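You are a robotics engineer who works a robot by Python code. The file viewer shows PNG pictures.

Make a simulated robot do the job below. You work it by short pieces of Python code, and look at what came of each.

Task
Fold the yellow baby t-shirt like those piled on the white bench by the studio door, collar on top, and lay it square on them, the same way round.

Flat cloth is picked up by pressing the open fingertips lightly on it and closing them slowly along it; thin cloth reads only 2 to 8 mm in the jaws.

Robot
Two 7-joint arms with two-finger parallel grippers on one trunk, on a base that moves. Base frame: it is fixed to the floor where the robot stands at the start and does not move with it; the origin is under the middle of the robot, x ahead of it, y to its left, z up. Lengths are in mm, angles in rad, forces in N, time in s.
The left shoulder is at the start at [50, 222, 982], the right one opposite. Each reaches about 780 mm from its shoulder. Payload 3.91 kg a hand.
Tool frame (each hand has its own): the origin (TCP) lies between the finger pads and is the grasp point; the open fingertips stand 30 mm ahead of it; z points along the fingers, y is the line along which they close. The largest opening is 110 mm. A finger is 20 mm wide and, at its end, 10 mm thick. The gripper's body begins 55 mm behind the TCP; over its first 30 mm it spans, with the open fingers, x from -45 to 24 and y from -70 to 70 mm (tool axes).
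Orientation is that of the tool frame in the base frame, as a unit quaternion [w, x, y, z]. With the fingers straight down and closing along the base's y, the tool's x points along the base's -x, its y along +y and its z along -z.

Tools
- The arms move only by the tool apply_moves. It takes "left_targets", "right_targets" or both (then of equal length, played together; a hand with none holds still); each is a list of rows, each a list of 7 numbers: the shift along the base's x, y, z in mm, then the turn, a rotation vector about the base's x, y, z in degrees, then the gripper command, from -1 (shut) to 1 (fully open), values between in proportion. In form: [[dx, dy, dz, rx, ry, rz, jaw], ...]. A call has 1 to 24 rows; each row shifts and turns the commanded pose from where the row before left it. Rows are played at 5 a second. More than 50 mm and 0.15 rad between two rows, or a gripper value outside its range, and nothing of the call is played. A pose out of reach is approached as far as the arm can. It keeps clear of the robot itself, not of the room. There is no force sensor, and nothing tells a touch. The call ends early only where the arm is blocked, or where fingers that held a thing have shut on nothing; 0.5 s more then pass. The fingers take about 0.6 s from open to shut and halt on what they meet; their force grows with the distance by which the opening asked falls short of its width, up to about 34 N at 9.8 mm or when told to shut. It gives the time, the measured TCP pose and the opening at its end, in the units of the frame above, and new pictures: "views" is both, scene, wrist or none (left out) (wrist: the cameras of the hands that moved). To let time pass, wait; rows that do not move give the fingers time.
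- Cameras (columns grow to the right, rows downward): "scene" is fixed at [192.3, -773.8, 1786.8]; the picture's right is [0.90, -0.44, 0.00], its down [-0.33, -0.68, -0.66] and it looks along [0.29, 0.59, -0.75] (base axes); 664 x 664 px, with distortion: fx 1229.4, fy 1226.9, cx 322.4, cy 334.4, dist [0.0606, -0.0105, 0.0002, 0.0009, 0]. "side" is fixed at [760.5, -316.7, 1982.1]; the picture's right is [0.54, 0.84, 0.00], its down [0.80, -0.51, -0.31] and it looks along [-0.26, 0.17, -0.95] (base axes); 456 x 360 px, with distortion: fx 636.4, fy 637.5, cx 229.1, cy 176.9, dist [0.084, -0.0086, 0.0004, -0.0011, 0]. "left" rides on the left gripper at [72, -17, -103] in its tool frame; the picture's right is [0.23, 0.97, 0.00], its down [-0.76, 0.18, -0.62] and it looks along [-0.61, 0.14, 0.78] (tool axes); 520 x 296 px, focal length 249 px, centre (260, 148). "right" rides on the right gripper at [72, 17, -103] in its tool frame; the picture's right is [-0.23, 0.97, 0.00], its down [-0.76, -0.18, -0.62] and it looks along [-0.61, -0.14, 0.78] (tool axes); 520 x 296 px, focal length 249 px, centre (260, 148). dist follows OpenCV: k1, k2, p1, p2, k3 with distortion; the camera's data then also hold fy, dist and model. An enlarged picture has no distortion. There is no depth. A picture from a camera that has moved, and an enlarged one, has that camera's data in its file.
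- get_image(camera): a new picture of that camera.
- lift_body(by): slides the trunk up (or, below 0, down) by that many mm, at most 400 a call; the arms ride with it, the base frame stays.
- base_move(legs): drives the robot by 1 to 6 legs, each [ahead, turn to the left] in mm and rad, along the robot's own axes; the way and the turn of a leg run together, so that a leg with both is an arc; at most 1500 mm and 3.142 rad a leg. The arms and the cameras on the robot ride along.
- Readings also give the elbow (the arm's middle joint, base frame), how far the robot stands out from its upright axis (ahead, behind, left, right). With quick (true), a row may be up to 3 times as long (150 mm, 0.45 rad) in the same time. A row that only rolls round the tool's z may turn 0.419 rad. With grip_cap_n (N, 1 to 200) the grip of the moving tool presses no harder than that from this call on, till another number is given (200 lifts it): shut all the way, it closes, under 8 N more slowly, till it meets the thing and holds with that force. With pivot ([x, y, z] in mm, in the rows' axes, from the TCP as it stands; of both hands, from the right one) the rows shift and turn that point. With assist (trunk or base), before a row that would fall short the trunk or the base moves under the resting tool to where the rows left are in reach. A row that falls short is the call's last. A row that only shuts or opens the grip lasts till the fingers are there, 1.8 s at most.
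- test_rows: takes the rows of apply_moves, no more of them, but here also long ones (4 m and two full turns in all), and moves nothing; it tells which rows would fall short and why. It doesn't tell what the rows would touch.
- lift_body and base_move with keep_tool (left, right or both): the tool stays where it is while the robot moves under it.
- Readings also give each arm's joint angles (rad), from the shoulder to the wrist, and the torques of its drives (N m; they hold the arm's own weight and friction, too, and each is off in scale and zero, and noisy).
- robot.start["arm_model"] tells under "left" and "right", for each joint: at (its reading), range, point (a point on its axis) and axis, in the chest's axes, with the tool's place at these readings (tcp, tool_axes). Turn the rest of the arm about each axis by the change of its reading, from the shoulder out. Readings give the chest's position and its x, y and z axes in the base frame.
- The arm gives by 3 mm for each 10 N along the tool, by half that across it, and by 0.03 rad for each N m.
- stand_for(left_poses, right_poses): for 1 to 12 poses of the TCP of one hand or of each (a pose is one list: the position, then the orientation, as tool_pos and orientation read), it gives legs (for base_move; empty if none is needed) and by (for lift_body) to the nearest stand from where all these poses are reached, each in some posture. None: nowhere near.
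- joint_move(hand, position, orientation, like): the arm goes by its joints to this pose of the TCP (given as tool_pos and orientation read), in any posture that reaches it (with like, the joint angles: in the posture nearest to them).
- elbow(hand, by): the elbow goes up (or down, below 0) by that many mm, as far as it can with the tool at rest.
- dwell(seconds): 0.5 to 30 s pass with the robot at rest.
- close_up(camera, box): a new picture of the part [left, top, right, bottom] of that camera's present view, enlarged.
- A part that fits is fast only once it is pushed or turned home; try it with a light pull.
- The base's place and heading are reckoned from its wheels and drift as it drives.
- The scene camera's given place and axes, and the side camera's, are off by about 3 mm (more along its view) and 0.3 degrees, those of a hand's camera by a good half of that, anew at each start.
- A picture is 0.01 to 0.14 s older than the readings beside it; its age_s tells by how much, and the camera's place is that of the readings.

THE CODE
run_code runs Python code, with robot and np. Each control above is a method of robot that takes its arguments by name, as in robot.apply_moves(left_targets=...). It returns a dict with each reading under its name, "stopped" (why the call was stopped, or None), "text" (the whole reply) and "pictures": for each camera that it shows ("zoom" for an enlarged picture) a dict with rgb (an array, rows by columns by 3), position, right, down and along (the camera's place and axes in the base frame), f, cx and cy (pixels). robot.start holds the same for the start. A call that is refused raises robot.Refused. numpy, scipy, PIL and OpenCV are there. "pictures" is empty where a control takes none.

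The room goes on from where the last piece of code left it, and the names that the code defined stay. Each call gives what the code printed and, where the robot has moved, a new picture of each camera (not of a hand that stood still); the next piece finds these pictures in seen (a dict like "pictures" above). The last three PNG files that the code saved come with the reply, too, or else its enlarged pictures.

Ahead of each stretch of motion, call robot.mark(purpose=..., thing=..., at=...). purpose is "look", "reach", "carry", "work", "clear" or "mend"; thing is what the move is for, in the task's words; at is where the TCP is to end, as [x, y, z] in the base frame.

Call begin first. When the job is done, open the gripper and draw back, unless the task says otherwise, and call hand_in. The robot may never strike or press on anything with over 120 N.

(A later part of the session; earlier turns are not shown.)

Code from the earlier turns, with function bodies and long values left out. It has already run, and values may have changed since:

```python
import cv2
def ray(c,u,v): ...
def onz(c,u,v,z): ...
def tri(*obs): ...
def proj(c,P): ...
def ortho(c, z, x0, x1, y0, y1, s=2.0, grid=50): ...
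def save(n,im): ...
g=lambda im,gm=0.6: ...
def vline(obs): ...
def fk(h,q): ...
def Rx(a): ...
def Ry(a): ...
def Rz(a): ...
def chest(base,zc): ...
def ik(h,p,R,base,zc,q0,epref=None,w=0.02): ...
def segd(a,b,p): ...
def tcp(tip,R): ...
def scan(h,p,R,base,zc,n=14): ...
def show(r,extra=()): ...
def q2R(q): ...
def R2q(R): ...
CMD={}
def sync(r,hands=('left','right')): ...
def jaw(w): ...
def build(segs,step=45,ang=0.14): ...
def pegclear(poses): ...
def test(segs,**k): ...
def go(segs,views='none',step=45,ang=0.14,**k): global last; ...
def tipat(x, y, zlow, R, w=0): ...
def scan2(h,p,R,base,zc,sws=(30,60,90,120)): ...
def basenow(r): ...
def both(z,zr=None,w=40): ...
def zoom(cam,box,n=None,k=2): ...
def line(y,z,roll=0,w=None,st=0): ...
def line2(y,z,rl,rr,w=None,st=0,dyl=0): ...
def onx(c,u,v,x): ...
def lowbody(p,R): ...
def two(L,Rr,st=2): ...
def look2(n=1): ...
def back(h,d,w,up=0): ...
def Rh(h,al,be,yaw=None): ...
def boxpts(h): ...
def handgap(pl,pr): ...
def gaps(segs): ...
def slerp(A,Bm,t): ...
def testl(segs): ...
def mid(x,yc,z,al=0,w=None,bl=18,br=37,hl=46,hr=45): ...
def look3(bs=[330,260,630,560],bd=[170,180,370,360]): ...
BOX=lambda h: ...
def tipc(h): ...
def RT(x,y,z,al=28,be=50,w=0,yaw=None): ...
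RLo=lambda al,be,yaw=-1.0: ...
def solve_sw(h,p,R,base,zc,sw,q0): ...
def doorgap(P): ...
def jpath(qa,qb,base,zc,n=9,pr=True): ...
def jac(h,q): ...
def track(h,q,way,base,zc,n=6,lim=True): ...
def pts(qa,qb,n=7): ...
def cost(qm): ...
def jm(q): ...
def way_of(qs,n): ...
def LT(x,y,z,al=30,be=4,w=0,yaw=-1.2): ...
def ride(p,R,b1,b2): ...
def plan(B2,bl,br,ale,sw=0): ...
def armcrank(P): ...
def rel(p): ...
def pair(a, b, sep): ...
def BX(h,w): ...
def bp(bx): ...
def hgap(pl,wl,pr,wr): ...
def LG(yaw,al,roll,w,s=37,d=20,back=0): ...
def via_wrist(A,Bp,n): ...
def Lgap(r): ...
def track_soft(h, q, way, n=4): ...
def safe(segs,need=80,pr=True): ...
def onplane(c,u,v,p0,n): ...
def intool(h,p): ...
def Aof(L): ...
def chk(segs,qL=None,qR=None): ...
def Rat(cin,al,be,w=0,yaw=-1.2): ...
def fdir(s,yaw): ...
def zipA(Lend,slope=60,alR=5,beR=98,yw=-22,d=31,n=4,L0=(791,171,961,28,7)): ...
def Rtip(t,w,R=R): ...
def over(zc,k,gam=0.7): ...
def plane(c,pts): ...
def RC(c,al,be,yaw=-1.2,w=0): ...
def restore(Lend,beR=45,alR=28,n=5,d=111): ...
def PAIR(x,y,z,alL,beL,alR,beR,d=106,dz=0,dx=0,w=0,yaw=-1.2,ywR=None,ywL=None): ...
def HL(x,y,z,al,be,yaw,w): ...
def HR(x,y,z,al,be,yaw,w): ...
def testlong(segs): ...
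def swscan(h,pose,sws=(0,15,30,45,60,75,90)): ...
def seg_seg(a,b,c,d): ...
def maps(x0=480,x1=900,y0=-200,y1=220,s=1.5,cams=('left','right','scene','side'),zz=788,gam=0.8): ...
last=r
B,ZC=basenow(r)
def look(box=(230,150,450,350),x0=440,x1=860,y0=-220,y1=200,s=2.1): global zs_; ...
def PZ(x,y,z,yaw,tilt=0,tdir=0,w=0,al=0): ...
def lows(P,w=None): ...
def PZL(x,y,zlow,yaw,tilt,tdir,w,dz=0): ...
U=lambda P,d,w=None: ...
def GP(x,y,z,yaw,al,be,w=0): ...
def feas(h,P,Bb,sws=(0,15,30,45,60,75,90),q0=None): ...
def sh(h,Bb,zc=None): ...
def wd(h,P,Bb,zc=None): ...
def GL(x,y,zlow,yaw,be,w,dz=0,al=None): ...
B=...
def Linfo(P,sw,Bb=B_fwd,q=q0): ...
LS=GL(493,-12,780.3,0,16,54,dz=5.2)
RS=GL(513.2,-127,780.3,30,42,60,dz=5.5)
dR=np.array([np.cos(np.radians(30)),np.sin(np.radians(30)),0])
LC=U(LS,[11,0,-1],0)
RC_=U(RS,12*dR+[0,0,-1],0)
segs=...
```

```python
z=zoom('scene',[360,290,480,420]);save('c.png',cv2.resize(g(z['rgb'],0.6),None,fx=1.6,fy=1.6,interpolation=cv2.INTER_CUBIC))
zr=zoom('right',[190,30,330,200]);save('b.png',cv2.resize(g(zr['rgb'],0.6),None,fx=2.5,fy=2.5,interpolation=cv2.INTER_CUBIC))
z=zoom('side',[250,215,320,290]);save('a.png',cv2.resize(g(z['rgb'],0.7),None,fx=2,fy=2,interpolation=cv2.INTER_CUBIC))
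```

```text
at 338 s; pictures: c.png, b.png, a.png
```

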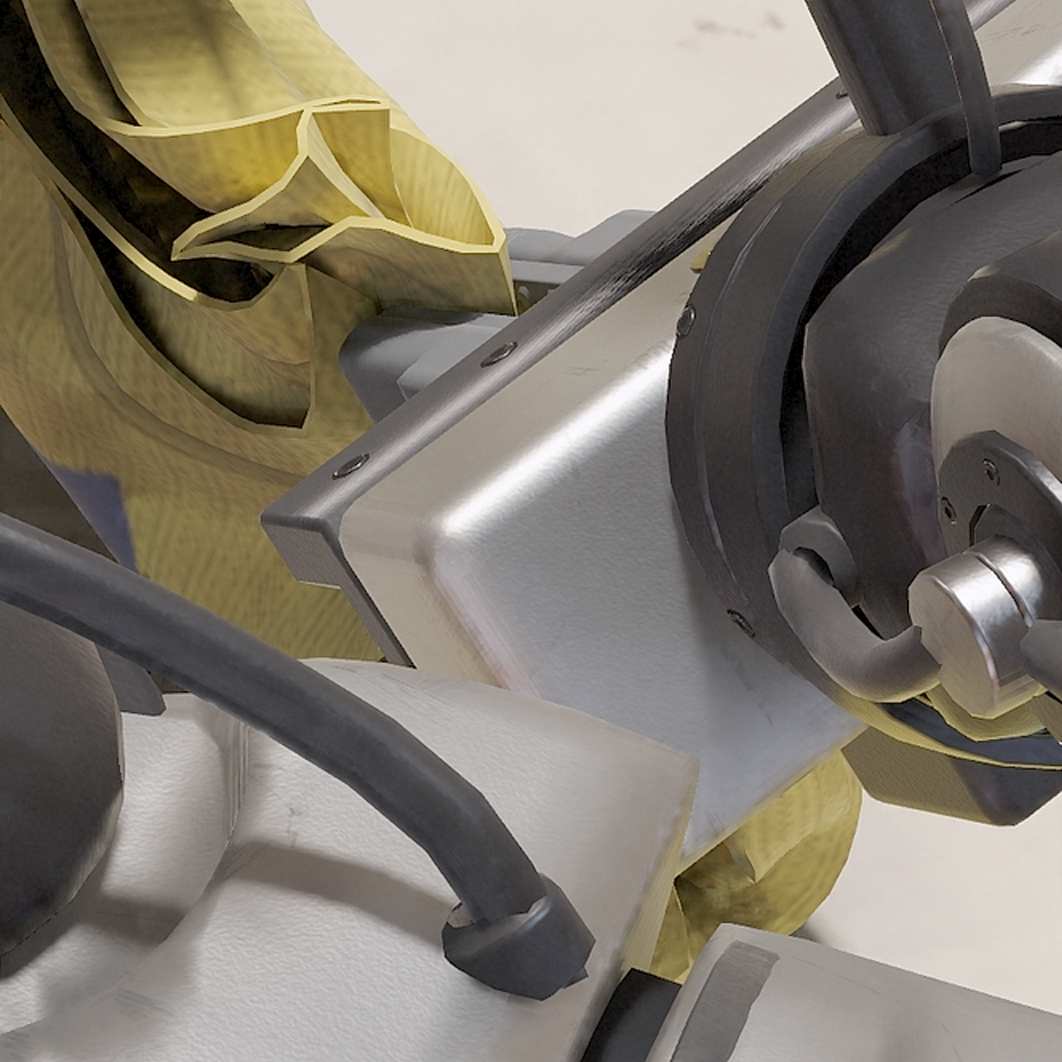

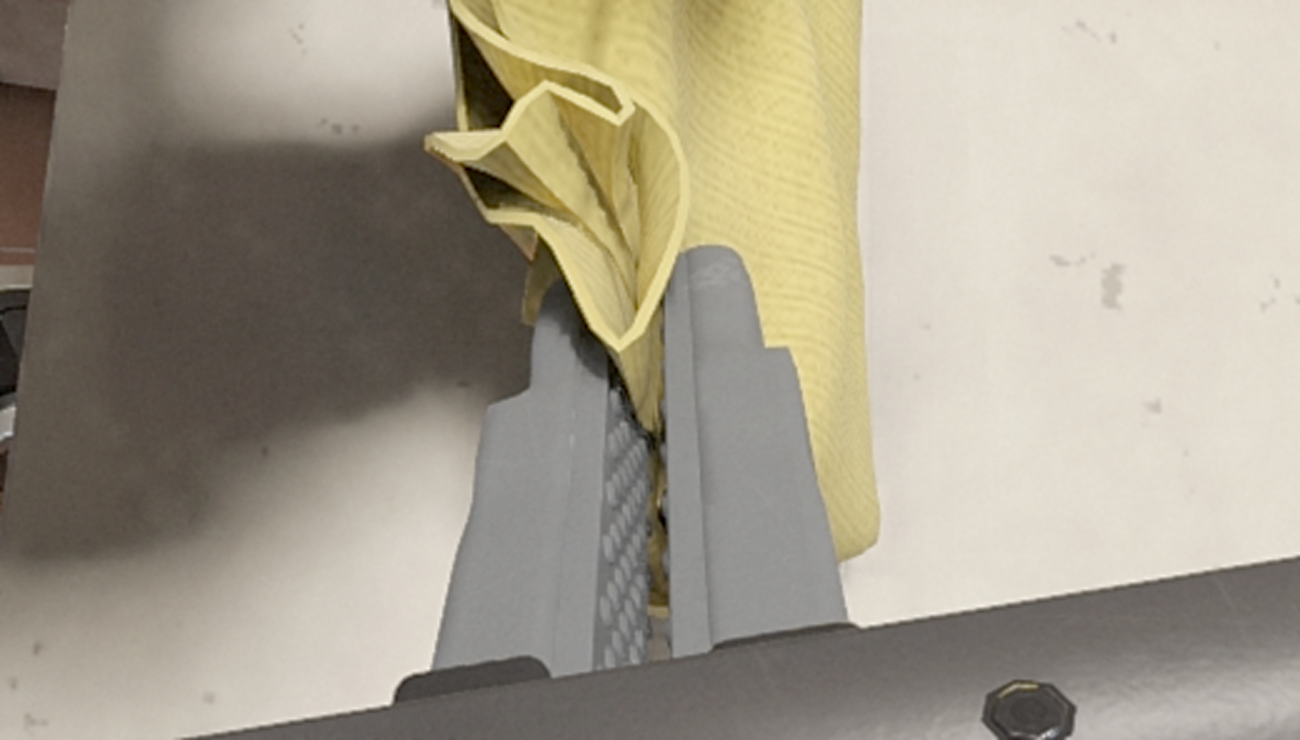

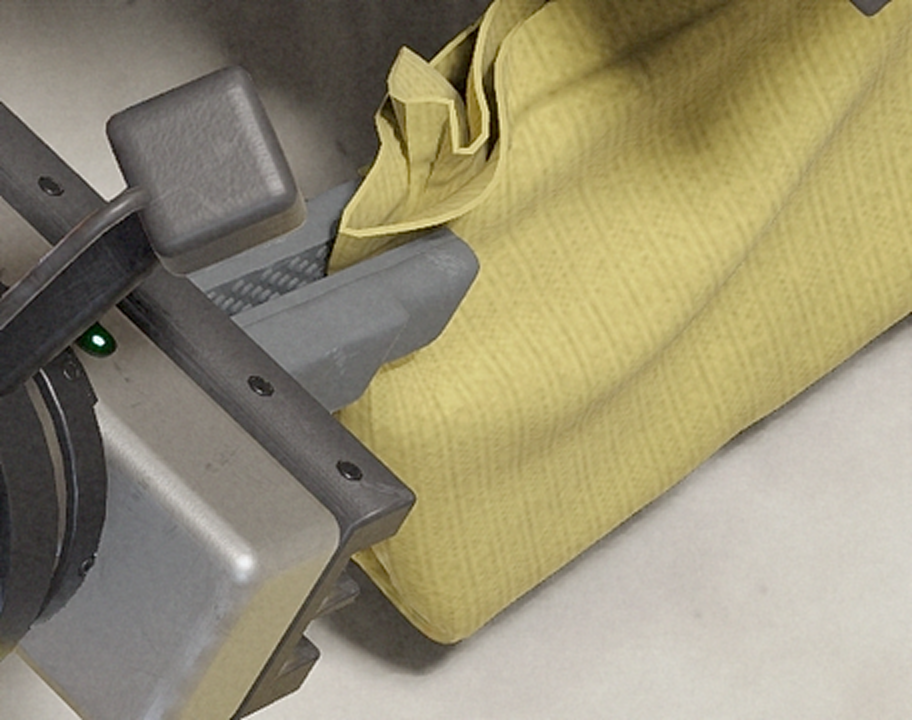

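```python
qn=np.array(last['left_joint angles'])
for P in [GP(660,70,930,0,35,24),GP(680,90,930,0,35,25),GP(690,60,930,0,38,24),GP(650,130,930,0,35,25)]:
    q=qn;o=[]
    for sw in(90,75,60,45,30,15,0):
        q,err,PP,dist=solve_sw('left',P[0],P[1],B,ZC,sw,q);o.append('%d: g%d z%d j2 %.2f j6 %.2f%s'%(sw,min(doorgap(PP)),PP[3][2],q[1],q[5],'' if err<0.05 else ' X'))
    print((P[0]+30*P[1][:,2]).round(),' | '.join(o))
```

```text
[660.  70. 930.] 90: g98 z1131 j2 0.25 j6 -1.61 | 75: g109 z1076 j2 0.25 j6 -1.73 | 60: g133 z1024 j2 0.21 j6 -1.82 | 45: g169 z979 j2 0.13 j6 -1.87 | 30: g215 z945 j2 0.02 j6 -1.87 | 15: g266 z923 j2 -0.12 j6 -1.82 | 0: g314 z916 j2 -0.28 j6 -1.74
[680.  90. 930.] 90: g97 z1131 j2 0.25 j6 -1.56 | 75: g108 z1077 j2 0.26 j6 -1.68 | 60: g131 z1027 j2 0.21 j6 -1.76 | 45: g166 z984 j2 0.13 j6 -1.81 | 30: g209 z951 j2 0.01 j6 -1.81 | 15: g258 z930 j2 -0.13 j6 -1.77 | 0: g302 z923 j2 -0.29 j6 -1.69
[690.  60. 930.] 90: g109 z1128 j2 0.18 j6 -1.56 | 75: g118 z1075 j2 0.18 j6 -1.67 | 60: g141 z1026 j2 0.15 j6 -1.74 | 45: g175 z984 j2 0.07 j6 -1.78 | 30: g219 z951 j2 -0.03 j6 -1.78 | 15: g269 z931 j2 -0.16 j6 -1.73 | 0: g317 z924 j2 -0.32 j6 -1.64
[650. 130. 930.] 90: g94 z1131 j2 0.42 j6 -1.55 | 75: g108 z1073 j2 0.42 j6 -1.67 | 60: g131 z1020 j2 0.37 j6 -1.76 | 45: g162 z975 j2 0.27 j6 -1.81 | 30: g201 z939 j2 0.13 j6 -1.82 | 15: g243 z917 j2 -0.03 j6 -1.78 | 0: g277 z910 j2 -0.21 j6 -1.71
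at 338 s; pictures: none, as the robot has not moved
```

```python
def PR(x,y,z,alL,beL,ywR,alR,beR,dx=0,d=114,dz=0,wL=0,wR=0,ywL=0):
    return {'left':GP(x,y,z,ywL,alL,beL,wL),'right':GP(x+dx,y-d,z+dz,ywR,alR,beR,wR)}
segs=[(PR(630,55,930,28,21,2,16,49,dx=4),5),(PR(660,120,934,36,25,-8,20,53,dx=0),5)]
chk(segs);ok=safe(segs)
s=segs[-1][0];sft=np.array([47.6,25.5,0])
print(pegclear([(s['right'][0]+sft,s['right'][1])]))
```

```text
L [ 1.57  0.24 -1.77  1.89  0.93 -1.56 -0.26] el [ 403.  227. 1168.] door (97, 184) m 0 | R [ 1.22  1.11 -1.61  2.31 -2.41  0.62  0.27] crank 233 peg 125 m 0 low 931.4 hg (87, 40)
L [ 1.58  0.36 -1.84  1.86  0.76 -1.46 -0.27] el [ 380.  254. 1169.] door (89, 186) m 0 | R [ 1.12  0.85 -1.5   2.19 -2.73  0.82  0.55] crank 224 peg 122 m 0 low 924.0 hg (80, 28)
door [(97, 184), (89, 186)] j6 [-1.56, -1.46] miss 0 every row is in reach peg {'left': 178, 'right': 121}
83
at 338 s; pictures: scene, side
```

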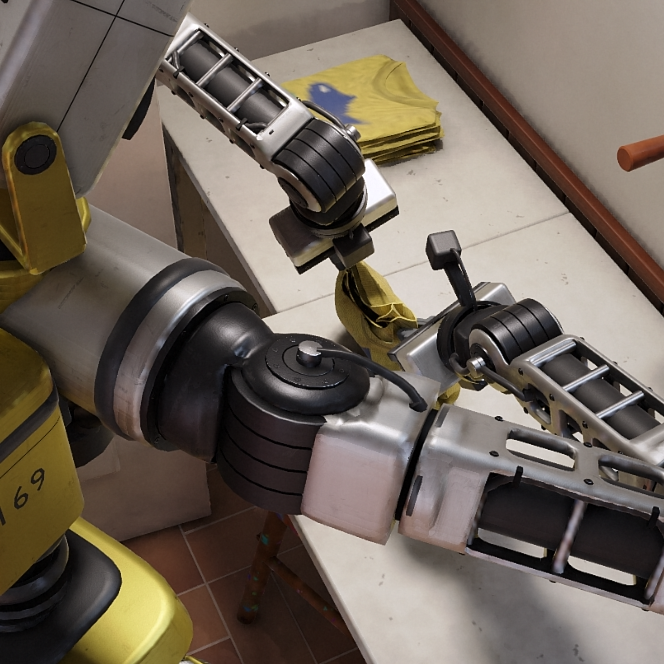

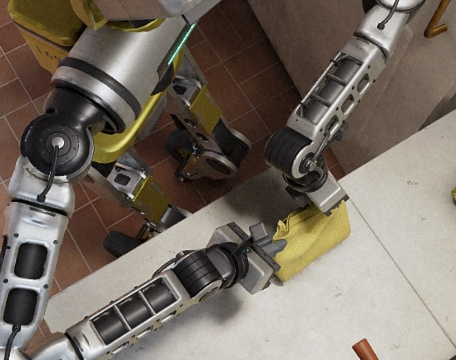

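```python
segs=[(PR(636,42,930,28,21,3,15,49,dx=4),5),(PR(674,92,936,37,25,-5,17,53,dx=0),5)]
chk(segs)
if safe(segs,need=90):
    r=go(segs)
    r=robot.elbow(hand='left',by=-235);last=r;print(r['text'][:600]);print(r['left_elbow'],r['left_joint angles'],r['left_grip_width'],r['right_grip_width'],Lgap(r))
    z=zoom('scene',[270,130,530,390],'c.png',k=1.4)
```

```text
L [ 1.57  0.19 -1.77  1.85  0.94 -1.57 -0.25] el [ 412.  216. 1167.] door (104, 187) m 0 | R [ 1.25  1.17 -1.64  2.3  -2.29  0.55  0.16] crank 229 peg 117 m 0 low 932.7 hg (87, 41)
L [ 1.57  0.26 -1.83  1.8   0.76 -1.49 -0.23] el [ 399.  232. 1168.] door (94, 184) m 0 | R [ 1.17  0.99 -1.53  2.18 -2.54  0.64  0.41] crank 202 peg 97 m 0 low 929.8 hg (81, 33)
door [(104, 187), (94, 184)] j6 [-1.57, -1.49] miss 0 every row is in reach peg {'left': 170, 'right': 97}
t 340.7 stopped None
  left [657.3, 78.7, 958.8] err [-0.3 -0.6  1.1] rot [ 0.1 -0.  -0.2] w 6.8 elbow [399.0, 232.0, 1165.0] tq [8.54, 1.16, 4.06, -0.18, -0.48, -0.37, 0.01]
  right [665.5, -47.7, 953.2] err [-1.2 -2.3 -0.1] rot [-0.1 -0.1 -0.1] w 5.0 elbow [637.0, -481.1, 1101.0] tq [9.84, 1.3, 6.81, 2.28, -0.39, -0.73, 0.03]
time: 343.0
left_tool_pos: [656.7, 79.3, 958.1]
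left_orientation: [0.074, 0.607, 0.702, 0.365]
left_grip_width: 6.8
left_joint angles: [0.618, -0.016, -0.792, 1.806, -0.194, -1.798, -1.21]
left_joint torques: [7.11, -2.15, 1.32, 3.97, -0.35, 0.5, 0.01]
left_elbow: [340.0, 113.0, 938.0]
right_tool_pos: [665.6, -47.0, 953.4]
right_orientation: [-0.199, 0.608, 0.647, 0.415]
right_grip_width: 5.0
right_joint angles: [1.159, 0.993, -1.522, 2.187, -2.543, 0.644, 0.408]
right_joint torques: [10.02, 0.97, 6.33, 1.86, -0.32, -0.6, 0.02]
right_elbow: [637.0, -481.1, 1101.0]
trunk travel left (down, up):
  L [0.618, -0.016, -0.792, 1.806, -0.194, -1.798, -1.21] door (227, 306)
[340.0, 113.0, 938.0] [0.618, -0.016, -0.792, 1.806, -0.194, -1.798, -1.21] 6.8 5.0 227
at 344 s; pictures: scene, right, left, side, c.png
```

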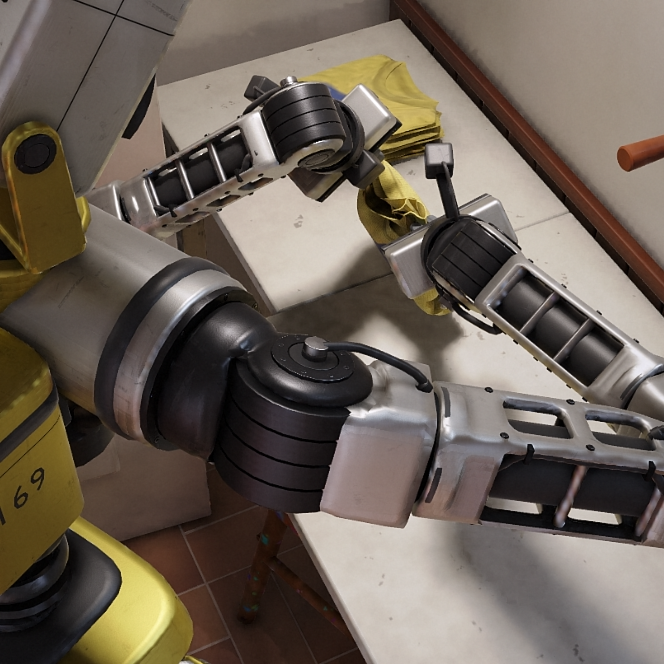

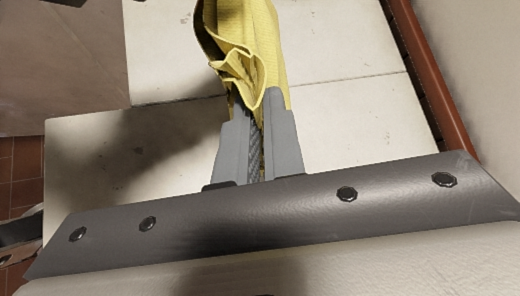

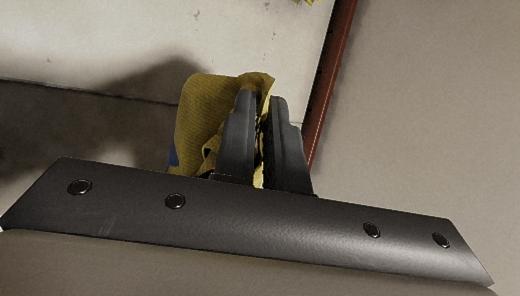

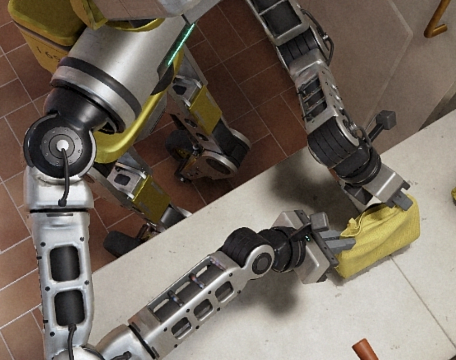

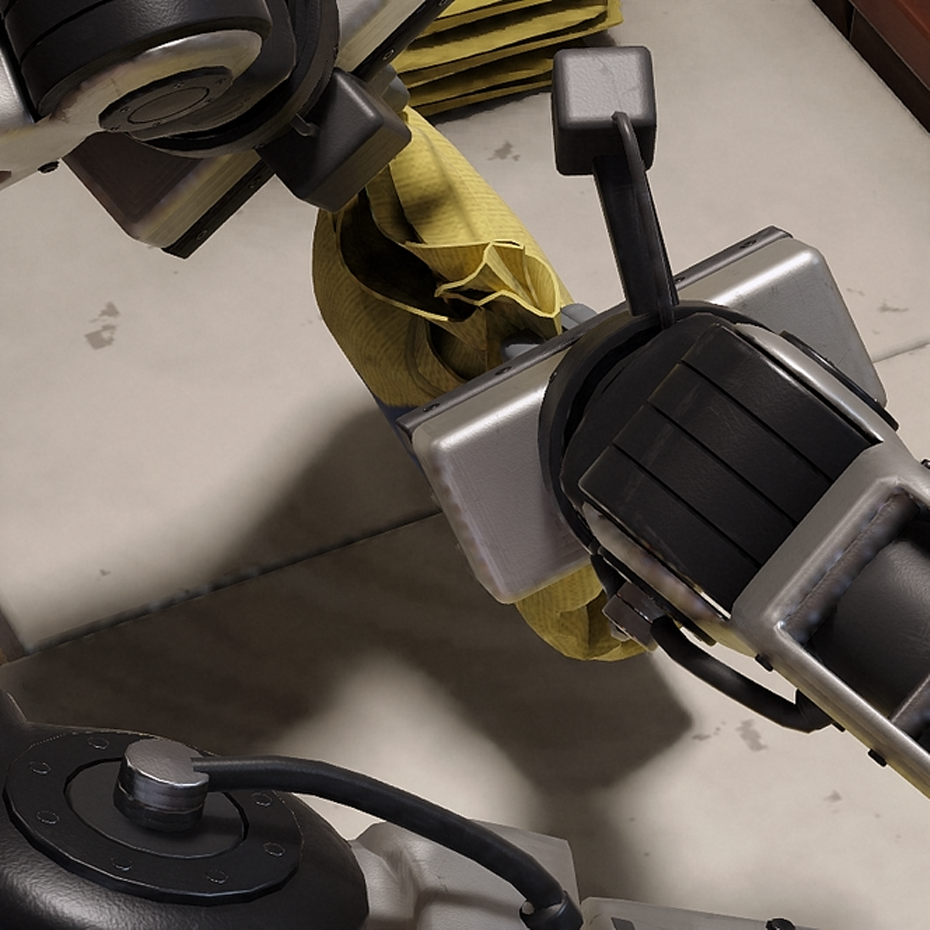

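```python
pc=pegclear([(CMD['right'][0]+sft,CMD['right'][1])]);print(pc)
if pc>30:
    r=robot.base_move(legs=[[54,0]]);last=r;print(r['stopped'],r['robot x, y, heading'],r['chest position']);B,ZC=basenow(r);sync(r);print(B,ZC,tipc('left'),tipc('right'),r['left_grip_width'],r['right_grip_width'],Lgap(r))
    zs=zoom('side',[330,150,456,290]);save('a.png',cv2.resize(g(zs['rgb'],0.75),None,fx=2,fy=2,interpolation=cv2.INTER_CUBIC))
    zc=zoom('scene',[340,100,540,320],'c.png',k=1.4)
```

```text
55
None [274.4, -152.2, 0.496] [276.4, -151.7, 1172.4]
  L [0.621, -0.014, -0.796, 1.806, -0.194, -1.799, -1.206] door (185, 261)
(276.4, -151.7, 28.19753002800999) 1172.4 [719.77121965 115.8175945  936.81484477] [7.19334837e+02 7.72827156e-01 9.36024753e+02] 6.8 5.0 185
at 347 s; pictures: scene, right, left, side, a.png, c.png
```

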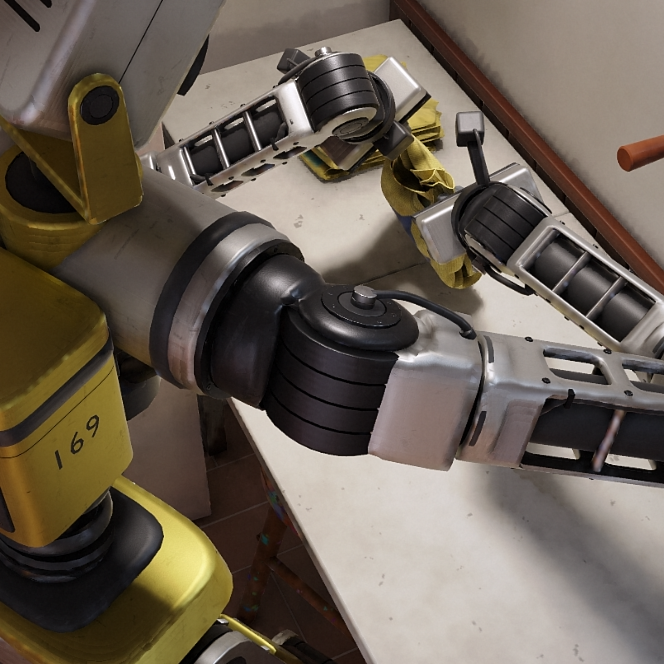

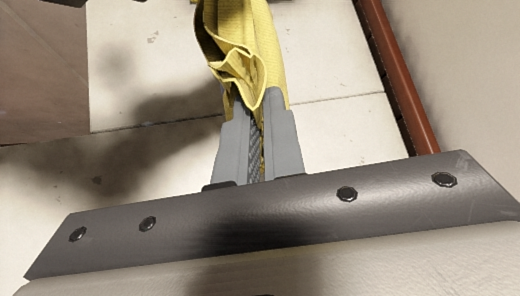

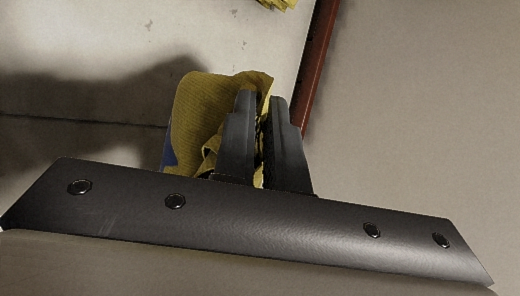

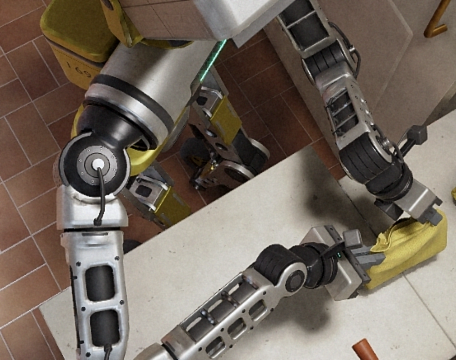

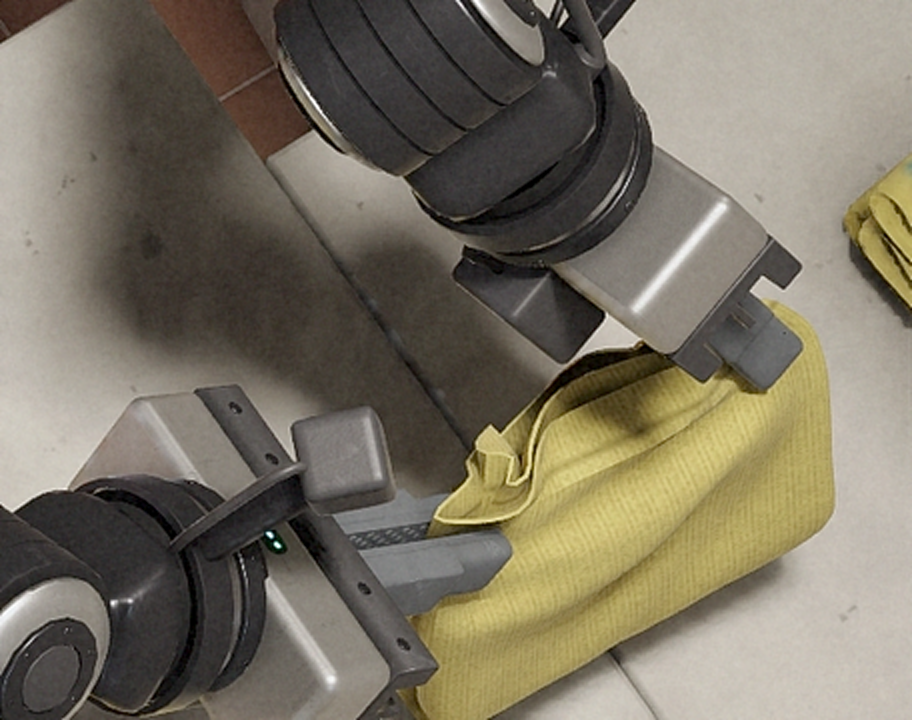

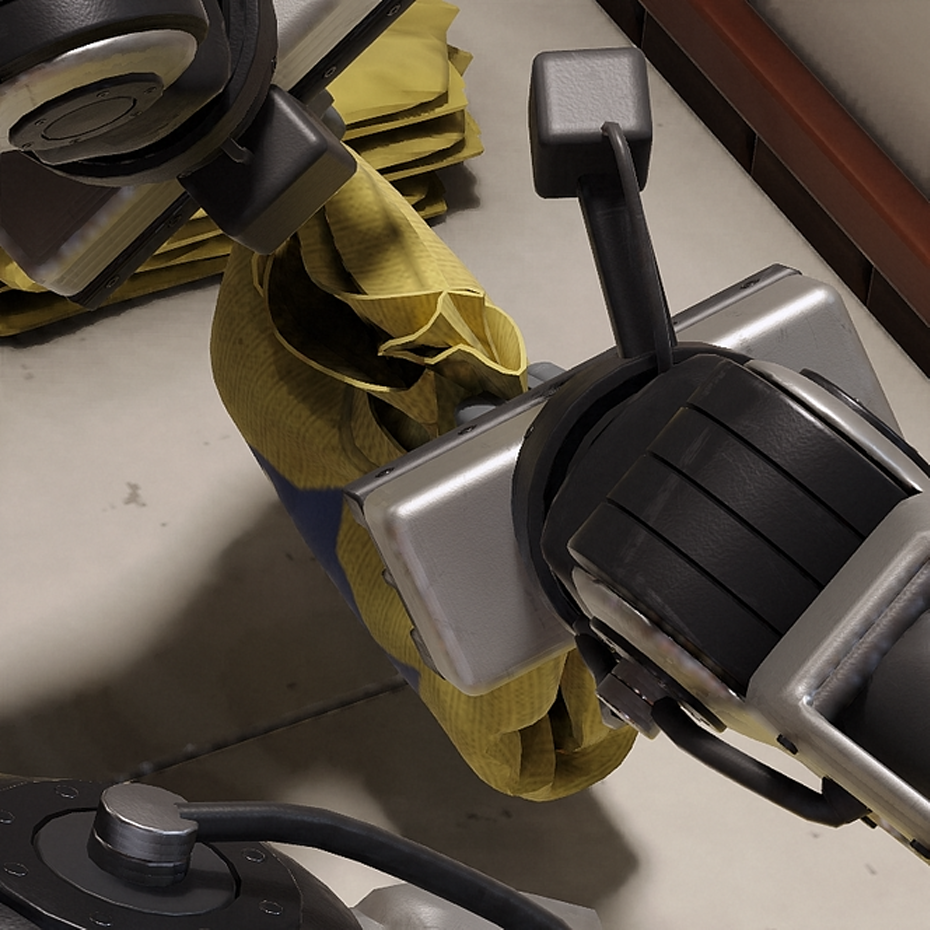

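```python
def tipcorners(h,w):
    p,R,_=CMD[h];return [p+R@np.array([a,s*(w/2+b),30]) for s in(-1,1) for a in(-9,9) for b in(0,8)]
def overlay(z,pts,k,gam=0.75):
    im=cv2.resize(g(z['rgb'],gam),None,fx=k,fy=k,interpolation=cv2.INTER_CUBIC).copy()
    for P_ in pts:
        u=np.ravel(proj(z,np.array(P_,float)));cv2.circle(im,(int(round((u[0]+.5)*k)),int(round((u[1]+.5)*k))),3,(255,0,0),-1)
    return im
zs=zoom('side',[345,185,456,300])
pts=tipcorners('left',8)+tipcorners('right',6)
save('a.png',overlay(zs,pts,2.4))
```

```text
at 348 s; pictures: a.png
```

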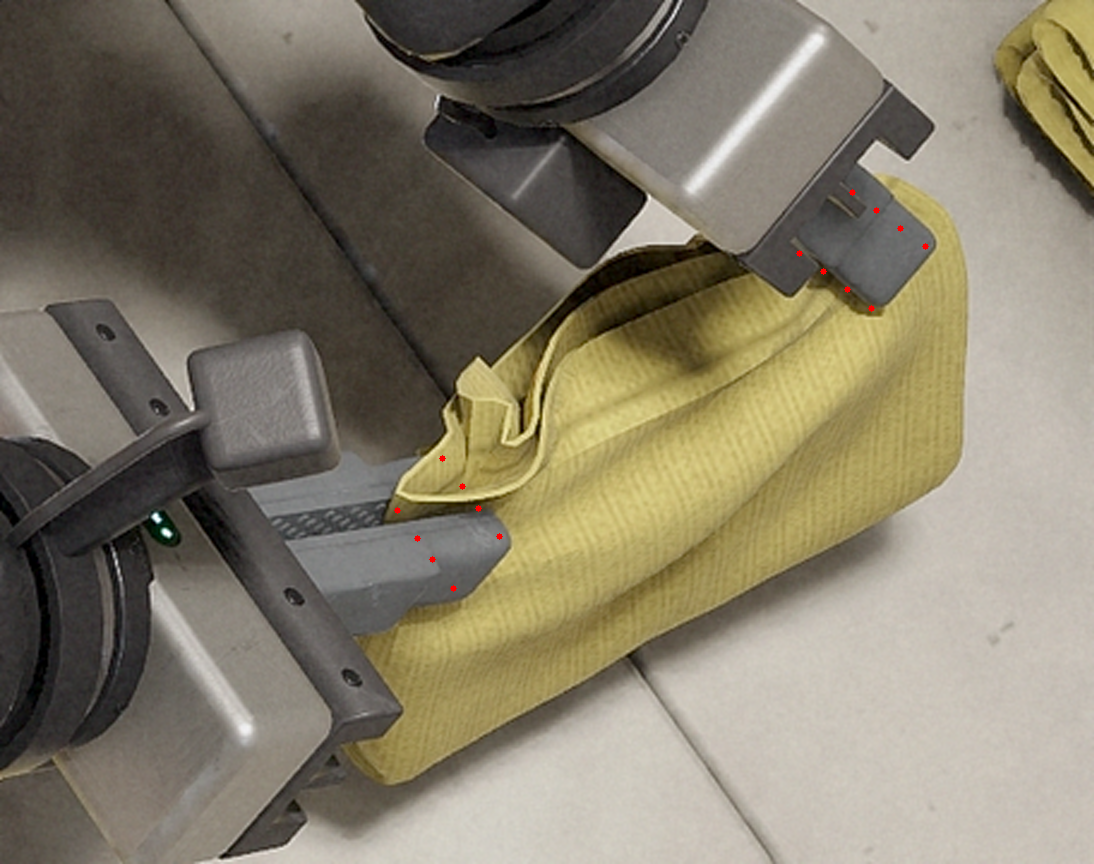

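```python
print(tri((zs,388/2.4,783/2.4),(zc,632/1.4,755/1.4)))
for z_ in(805,815,825):
    print(z_,'R',onz(zs,388/2.4,783/2.4,z_).round(),'L',onz(zs,958/2.4,475/2.4,z_).round(),'scene bottom',onz(zc,545/1.4,800/1.4,z_).round(),'near side',onz(zc,450/1.4,745/1.4,z_+15).round())
print('upper left edge',[onz(zs,960/2.4,240/2.4,z_).round() for z_ in(900,915)])
```

```text
(array([758.8, -12.4, 811.6]), [0.8, 0.8])
805 R [758. -10. 805.] L [774. 155. 805.] scene bottom [734. -12. 805.] near side [714.   4. 820.]
815 R [758. -13. 815.] L [773. 151. 815.] scene bottom [729. -20. 815.] near side [709.  -4. 830.]
825 R [758. -15. 825.] L [773. 147. 825.] scene bottom [723. -27. 825.] near side [703. -12. 840.]
upper left edge [array([729., 152., 900.]), array([730., 145., 915.])]
at 348 s; pictures: none, as the robot has not moved
```

```python
A1=PR(705,175,985,36,27,-10,17,55);A2=PR(690,270,990,34,29,-14,16,56);A3=PR(682,352,988,32,30,-16,14,57)
A4=PR(690,352,962,29,29,-17,11,56);A5=PR(740,352,925,24,28,-19,6,55);A6=PR(778,352,890,20,27,-21,2,54);A7=PR(796,352,868,18,26,-22,0,53)
segs=[(A1,4),(A2,4),(A3,4),(A4,3),(A5,4),(A6,4),(A7,3)]
chk(segs);print(safe(segs[:3]))
```

```text
L [ 0.56 -0.1  -0.5   1.89 -0.33 -1.8  -1.55] el [385. 114. 932.] door (208, 263) m 8 | R [ 1.22  0.76 -1.43  2.17 -2.58  0.9   0.58] crank 172 peg 81 m 0 low 975.6 hg (78, 26)
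L [ 0.6  -0.04 -0.27  1.87 -0.27 -1.8  -1.77] el [386. 141. 939.] door (166, 196) m 0 | R [ 1.23  0.4  -1.43  1.92 -2.67  1.04  0.68] crank 154 peg 151 m 0 low 980.3 hg (75, 18)
L [ 0.66  0.08 -0.13  1.75 -0.15 -1.72 -1.88] el [380. 181. 951.] door (110, 121) m 0 | R [ 1.24  0.13 -1.42  1.6  -2.69  1.    0.7 ] crank 147 peg 201 m 0 low 979.1 hg (74, 16)
L [ 0.66  0.08 -0.15  1.67 -0.15 -1.69 -1.88] el [381. 178. 950.] door (112, 123) m 0 | R [ 1.2   0.13 -1.43  1.55 -2.69  0.95  0.71] crank 148 peg 190 m 0 low 958.5 hg (75, 19)
L [ 0.78  0.02 -0.2   1.33 -0.19 -1.56 -1.84] el [412. 175. 976.] door (125, 137) m 0 | R [ 1.17  0.15 -1.42  1.36 -2.59  0.77  0.64] crank 137 peg 150 m 0 low 929.4 hg (76, 22)
L [ 0.92 -0.04 -0.22  0.96 -0.2  -1.42 -1.79] el [ 442.  171. 1008.] door (137, 149) m 0 | R [ 1.15  0.13 -1.43  1.16 -2.46  0.62  0.55] crank 128 peg 133 m 0 low 901.1 hg (76, 26)
L [ 1.03 -0.07 -0.22  0.69 -0.2  -1.3  -1.77] el [ 460.  170. 1035.] door (144, 154) m 0 | R [ 1.14  0.09 -1.44  1.02 -2.35  0.54  0.46] crank 127 peg 132 m 0 low 883.2 hg (77, 28)
door [(208, 263), (166, 196), (110, 121)] j6 [-1.8, -1.8, -1.72] miss 8 every row is in reach peg {'left': 180, 'right': 61}
True
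at 348 s; pictures: scene, side
```

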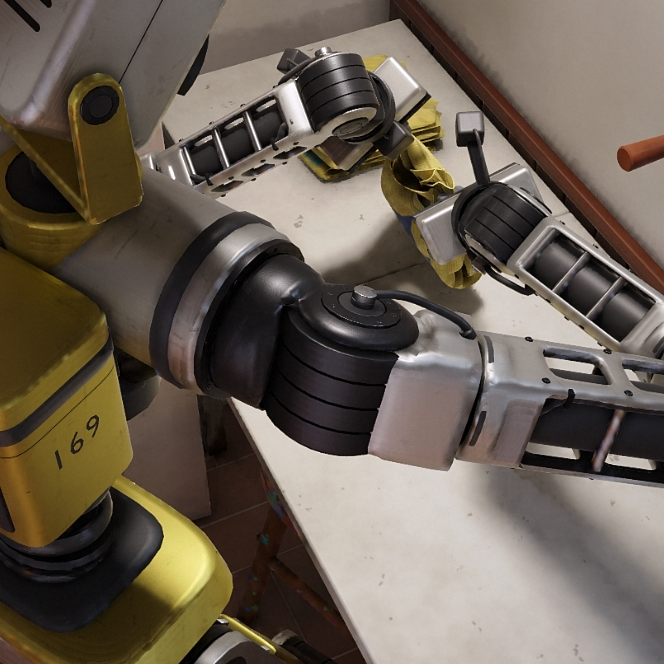

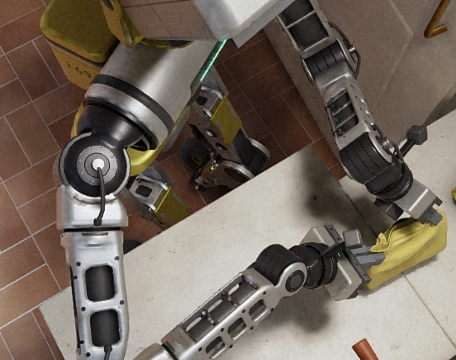

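```python
def handdoor(P):
    pts=np.vstack(bp(BX('left',10)));W=P[0]+pts@P[1].T;d=np.hypot(W[:,0]-536,W[:,1]-355);i=d.argmin();return round(d[i]),W[i].round()
A1=PR(716,178,985,42,27,-10,19,56);A2=PR(704,270,990,36,28,-14,16,57);A3=PR(690,352,987,30,29,-16,13,57)
A4=PR(694,352,960,27,28,-17,10,56)
segs=[(A1,4),(A2,4),(A3,4),(A4,3),(A5,4),(A6,4),(A7,3)]
chk(segs);print([handdoor(s['left']) for s,_ in segs])
save('a.png',g(ortho(zoom('side',[300,0,456,200]),1000,380,720,150,480,s=2.6,grid=50),0.7))
```

```text
L [ 0.67  0.09 -0.67  1.91 -0.14 -1.79 -1.28] el [382. 172. 948.] door (156, 231) m 0 | R [ 1.21  0.76 -1.44  2.14 -2.61  0.87  0.55] crank 165 peg 75 m 0 low 971.6 hg (78, 29)
L [ 0.73  0.23 -0.51  1.83  0.03 -1.78 -1.45] el [371. 216. 965.] door (113, 172) m 0 | R [ 1.23  0.42 -1.42  1.89 -2.66  0.98  0.65] crank 150 peg 138 m 0 low 978.7 hg (76, 24)
L [ 0.78  0.34 -0.41  1.69  0.15 -1.73 -1.6 ] el [360. 249. 985.] door (67, 109) m 0 | R [ 1.24  0.14 -1.41  1.58 -2.67  0.97  0.68] crank 146 peg 193 m 0 low 979.4 hg (75, 20)
L [ 0.77  0.33 -0.43  1.62  0.15 -1.71 -1.61] el [360. 245. 981.] door (68, 107) m 0 | R [ 1.19  0.14 -1.42  1.54 -2.67  0.93  0.7 ] crank 147 peg 185 m 0 low 957.7 hg (76, 23)
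L [ 0.86  0.23 -0.5   1.33  0.1  -1.57 -1.61] el [393. 229. 995.] door (82, 115) m 0 | R [ 1.16  0.15 -1.41  1.36 -2.59  0.77  0.64] crank 137 peg 150 m 0 low 929.4 hg (76, 22)
L [ 0.98  0.11 -0.54  0.96  0.09 -1.43 -1.63] el [ 430.  209. 1021.] door (102, 128) m 0 | R [ 1.15  0.13 -1.42  1.16 -2.46  0.62  0.55] crank 129 peg 133 m 0 low 901.1 hg (76, 26)
L [ 1.07  0.04 -0.55  0.69  0.09 -1.31 -1.64] el [ 453.  195. 1044.] door (119, 139) m 0 | R [ 1.14  0.09 -1.43  1.02 -2.35  0.54  0.46] crank 127 peg 132 m 0 low 883.2 hg (77, 28)
[(159, array([ 592.,  206., 1071.])), (79, array([ 589.,  296., 1089.])), (33, array([ 569.,  357., 1126.])), (45, array([ 581.,  360., 1105.])), (97, array([ 622.,  311., 1016.])), (137, array([666., 313., 989.])), (157, array([688., 315., 972.]))]
at 348 s; pictures: a.png
```

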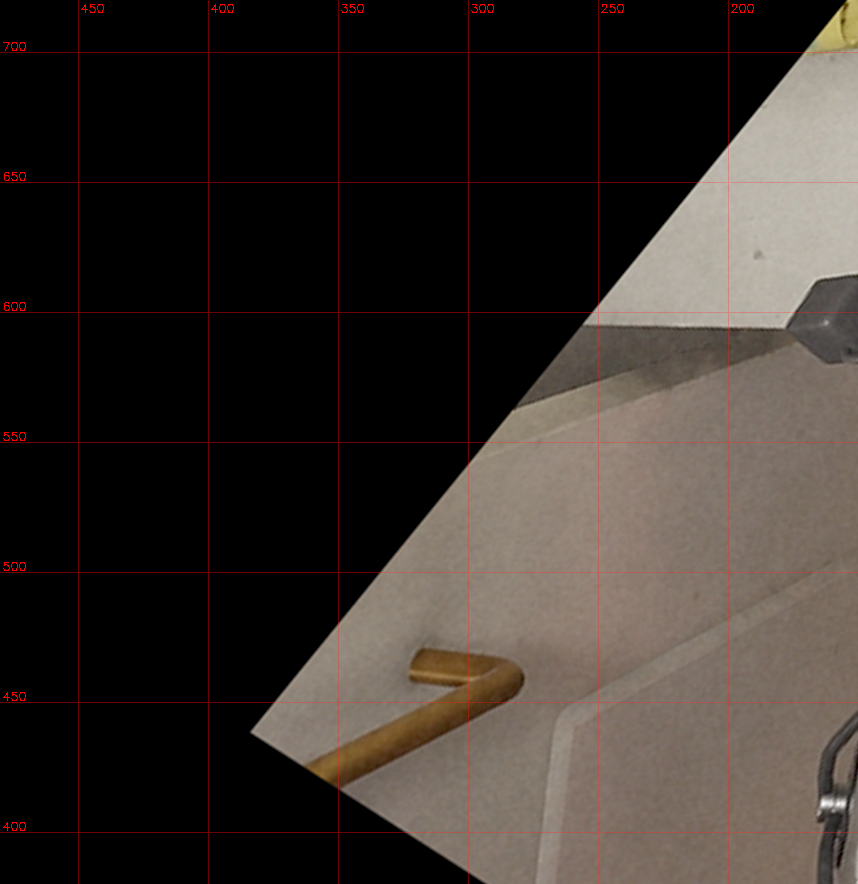

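```python
res=[]
for yw in(0,-15,-30):
    for al in(0,6,12,18,24):
        for be in(28,34,40):
            P=GP(668,352,960,yw,al,be);q_,err,PP,dist=Linfo(P,5,B)
            if err<0.05 and q_[5]>-1.83: res.append((yw,al,be,handdoor(P)[0],doorgap(PP),round(q_[5],2),round(q_[1],2),round(q_[6],2)))
for x in res: print(x)
```

```text
(0, 12, 40, 60, (149, 164), np.float64(-1.81), np.float64(-0.04), np.float64(-2.05))
(0, 18, 34, 45, (133, 143), np.float64(-1.8), np.float64(-0.0), np.float64(-2.01))
(0, 18, 40, 52, (146, 160), np.float64(-1.75), np.float64(-0.03), np.float64(-1.99))
(0, 24, 28, 27, (114, 118), np.float64(-1.78), np.float64(0.04), np.float64(-1.99))
(0, 24, 34, 30, (129, 138), np.float64(-1.74), np.float64(0.01), np.float64(-1.96))
(0, 24, 40, 39, (143, 156), np.float64(-1.69), np.float64(-0.01), np.float64(-1.93))
(-15, 0, 40, 57, (146, 160), np.float64(-1.82), np.float64(-0.04), np.float64(-2.39))
(-15, 6, 40, 49, (140, 152), np.float64(-1.78), np.float64(-0.02), np.float64(-2.33))
(-15, 12, 34, 38, (121, 127), np.float64(-1.8), np.float64(0.02), np.float64(-2.3))
(-15, 12, 40, 42, (133, 143), np.float64(-1.73), np.float64(0.0), np.float64(-2.28))
(-15, 18, 28, 23, (99, 99), np.float64(-1.81), np.float64(0.07), np.float64(-2.27))
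(-15, 18, 34, 30, (113, 116), np.float64(-1.75), np.float64(0.04), np.float64(-2.25))
(-15, 18, 40, 35, (126, 134), np.float64(-1.68), np.float64(0.02), np.float64(-2.23))
(-15, 24, 28, 14, (90, 87), np.float64(-1.75), np.float64(0.09), np.float64(-2.23))
(-15, 24, 34, 23, (105, 106), np.float64(-1.69), np.float64(0.06), np.float64(-2.21))
(-15, 24, 40, 24, (119, 125), np.float64(-1.62), np.float64(0.04), np.float64(-2.18))
(-30, 0, 40, 45, (129, 138), np.float64(-1.75), np.float64(0.01), np.float64(-2.62))
(-30, 6, 34, 33, (110, 113), np.float64(-1.81), np.float64(0.05), np.float64(-2.58))
(-30, 6, 40, 33, (120, 125), np.float64(-1.72), np.float64(0.03), np.float64(-2.57))
(-30, 12, 34, 22, (99, 98), np.float64(-1.77), np.float64(0.07), np.float64(-2.54))
(-30, 12, 40, 22, (109, 112), np.float64(-1.68), np.float64(0.06), np.float64(-2.52))
(-30, 18, 28, 6, (76, 69), np.float64(-1.8), np.float64(0.11), np.float64(-2.51))
(-30, 18, 34, 13, (87, 84), np.float64(-1.72), np.float64(0.09), np.float64(-2.49))
(-30, 18, 40, 12, (98, 101), np.float64(-1.63), np.float64(0.08), np.float64(-2.48))
(-30, 24, 28, 2, (64, 54), np.float64(-1.74), np.float64(0.14), np.float64(-2.47))
(-30, 24, 34, 4, (75, 73), np.float64(-1.66), np.float64(0.12), np.float64(-2.45))
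(-30, 24, 40, 5, (87, 91), np.float64(-1.57), np.float64(0.09), np.float64(-2.43))
at 348 s; pictures: none, as the robot has not moved
```

```python
A1=PR(716,176,982,41,28,-9,17,56);A2=PR(702,262,984,31,32,-11,11,59)
segs=[(A1,4),(A2,5)]
chk(segs);print([handdoor(s['left']) for s,_ in segs])
if safe(segs,need=100):
    r=go(segs,views='none');print(Lgap(r))
    A3=PR(674,346,968,20,34,-12,5,61)
    chk([(A3,4)]);print(handdoor(A3['left']))
    print(swscan('left',CMD['left'],sws=(0,10,20,30,40)))
```

```text
L [ 0.65  0.05 -0.66  1.89 -0.19 -1.8  -1.31] el [384. 161. 945.] door (165, 238) m 0 | R [ 1.22  0.78 -1.44  2.13 -2.56  0.82  0.53] crank 161 peg 70 m 0 low 971.0 hg (77, 29)
L [ 0.63 -0.1  -0.3   1.78 -0.38 -1.79 -1.78] el [398. 125. 944.] door (184, 215) m 0 | R [ 1.2   0.5  -1.41  1.9  -2.59  0.84  0.63] crank 146 peg 114 m 0 low 975.6 hg (73, 21)
[(163, array([ 593.,  202., 1070.])), (98, array([ 595.,  277., 1094.]))]
door [(165, 238), (184, 215)] j6 [-1.8, -1.79] miss 0 every row is in reach peg {'left': 179, 'right': 58}
t 350.2 stopped None
  left [689.2, 245.8, 1006.3] err [ 0.3 -0.3  0.5] rot [ 0.2 -0.1  0.2] w 6.8 elbow [384.0, 212.0, 973.0] tq [7.82, -0.51, 1.93, 3.0, -0.37, 0.41, 0.02]
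  right [693.8, 122.9, 999.3] err [-0.4 -0.4  0.1] rot [ 0.2 -0.2  0.1] w 4.8 elbow [707.0, -315.0, 1074.0] tq [13.29, -0.2, 6.87, 2.2, -0.45, -0.69, 0.01]
  L [0.771, 0.199, -0.595, 1.782, -0.03, -1.861, -1.428] door (116, 181)
116
L [ 0.76  0.23 -0.4   1.65 -0.07 -1.86 -1.73] el [376. 221. 973.] door (93, 133) m 0 | R [ 1.14  0.22 -1.38  1.63 -2.66  0.79  0.68] crank 147 peg 163 m 0 low 963.7 hg (71, 19)
(48, array([ 579.,  335., 1126.]))
0:j2 0.23 g198 | 10:j6 0.20 g173 | 20:j6 0.16 g144 | 30:j6 0.15 g117 | 40:j6 0.15 g93
at 350 s; pictures: scene, right, left, side
```

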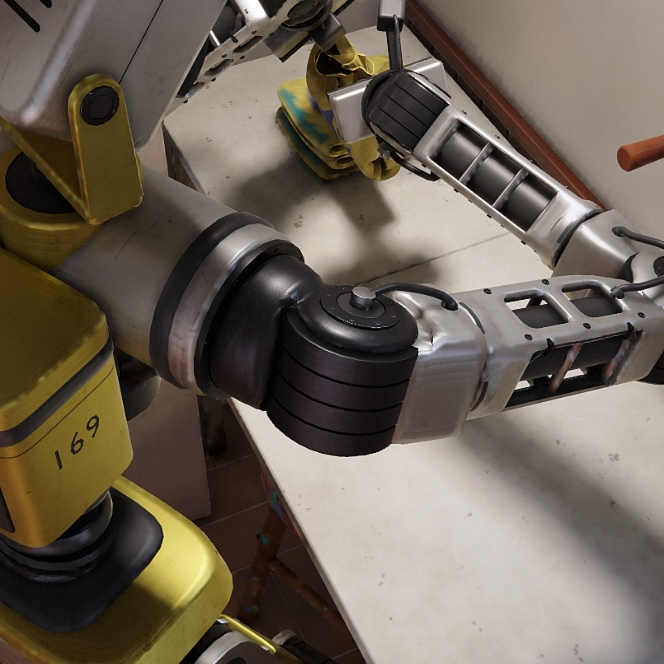

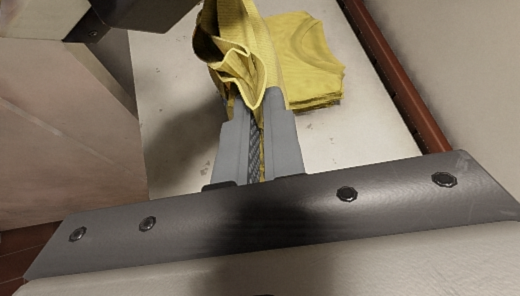

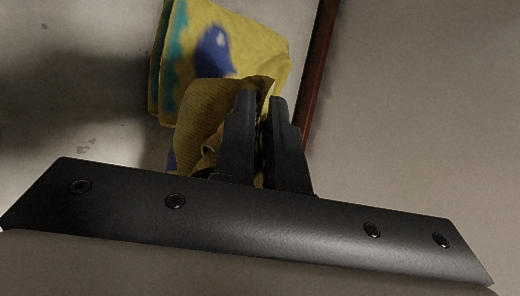

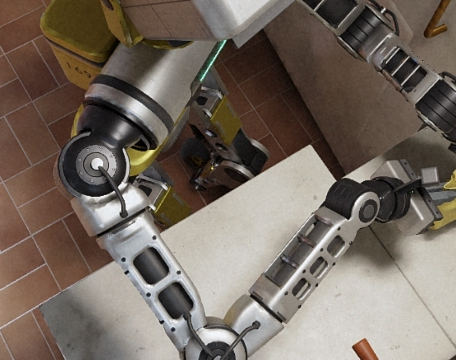

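```python
r=robot.elbow(hand='left',by=-32);last=r;print(r['stopped'],r['left_elbow'],Lgap(r))
chk([(A3,4)])
zc=zoom('scene',[265,20,445,200],'c.png',k=1.5)
zs=zoom('side',[376,140,456,250]);save('a.png',cv2.resize(g(zs['rgb'],0.75),None,fx=2,fy=2,interpolation=cv2.INTER_CUBIC))
```

```text
L [0.63, -0.087, -0.314, 1.782, -0.37, -1.792, -1.761] door (182, 215)
None [398.0, 129.0, 945.0] 182
L [ 0.69 -0.03 -0.13  1.65 -0.39 -1.79 -2.01] el [401. 153. 955.] door (140, 149) m 0 | R [ 1.14  0.22 -1.38  1.63 -2.66  0.79  0.68] crank 147 peg 163 m 0 low 963.7 hg (71, 19)
at 352 s; pictures: scene, side, c.png, a.png
```

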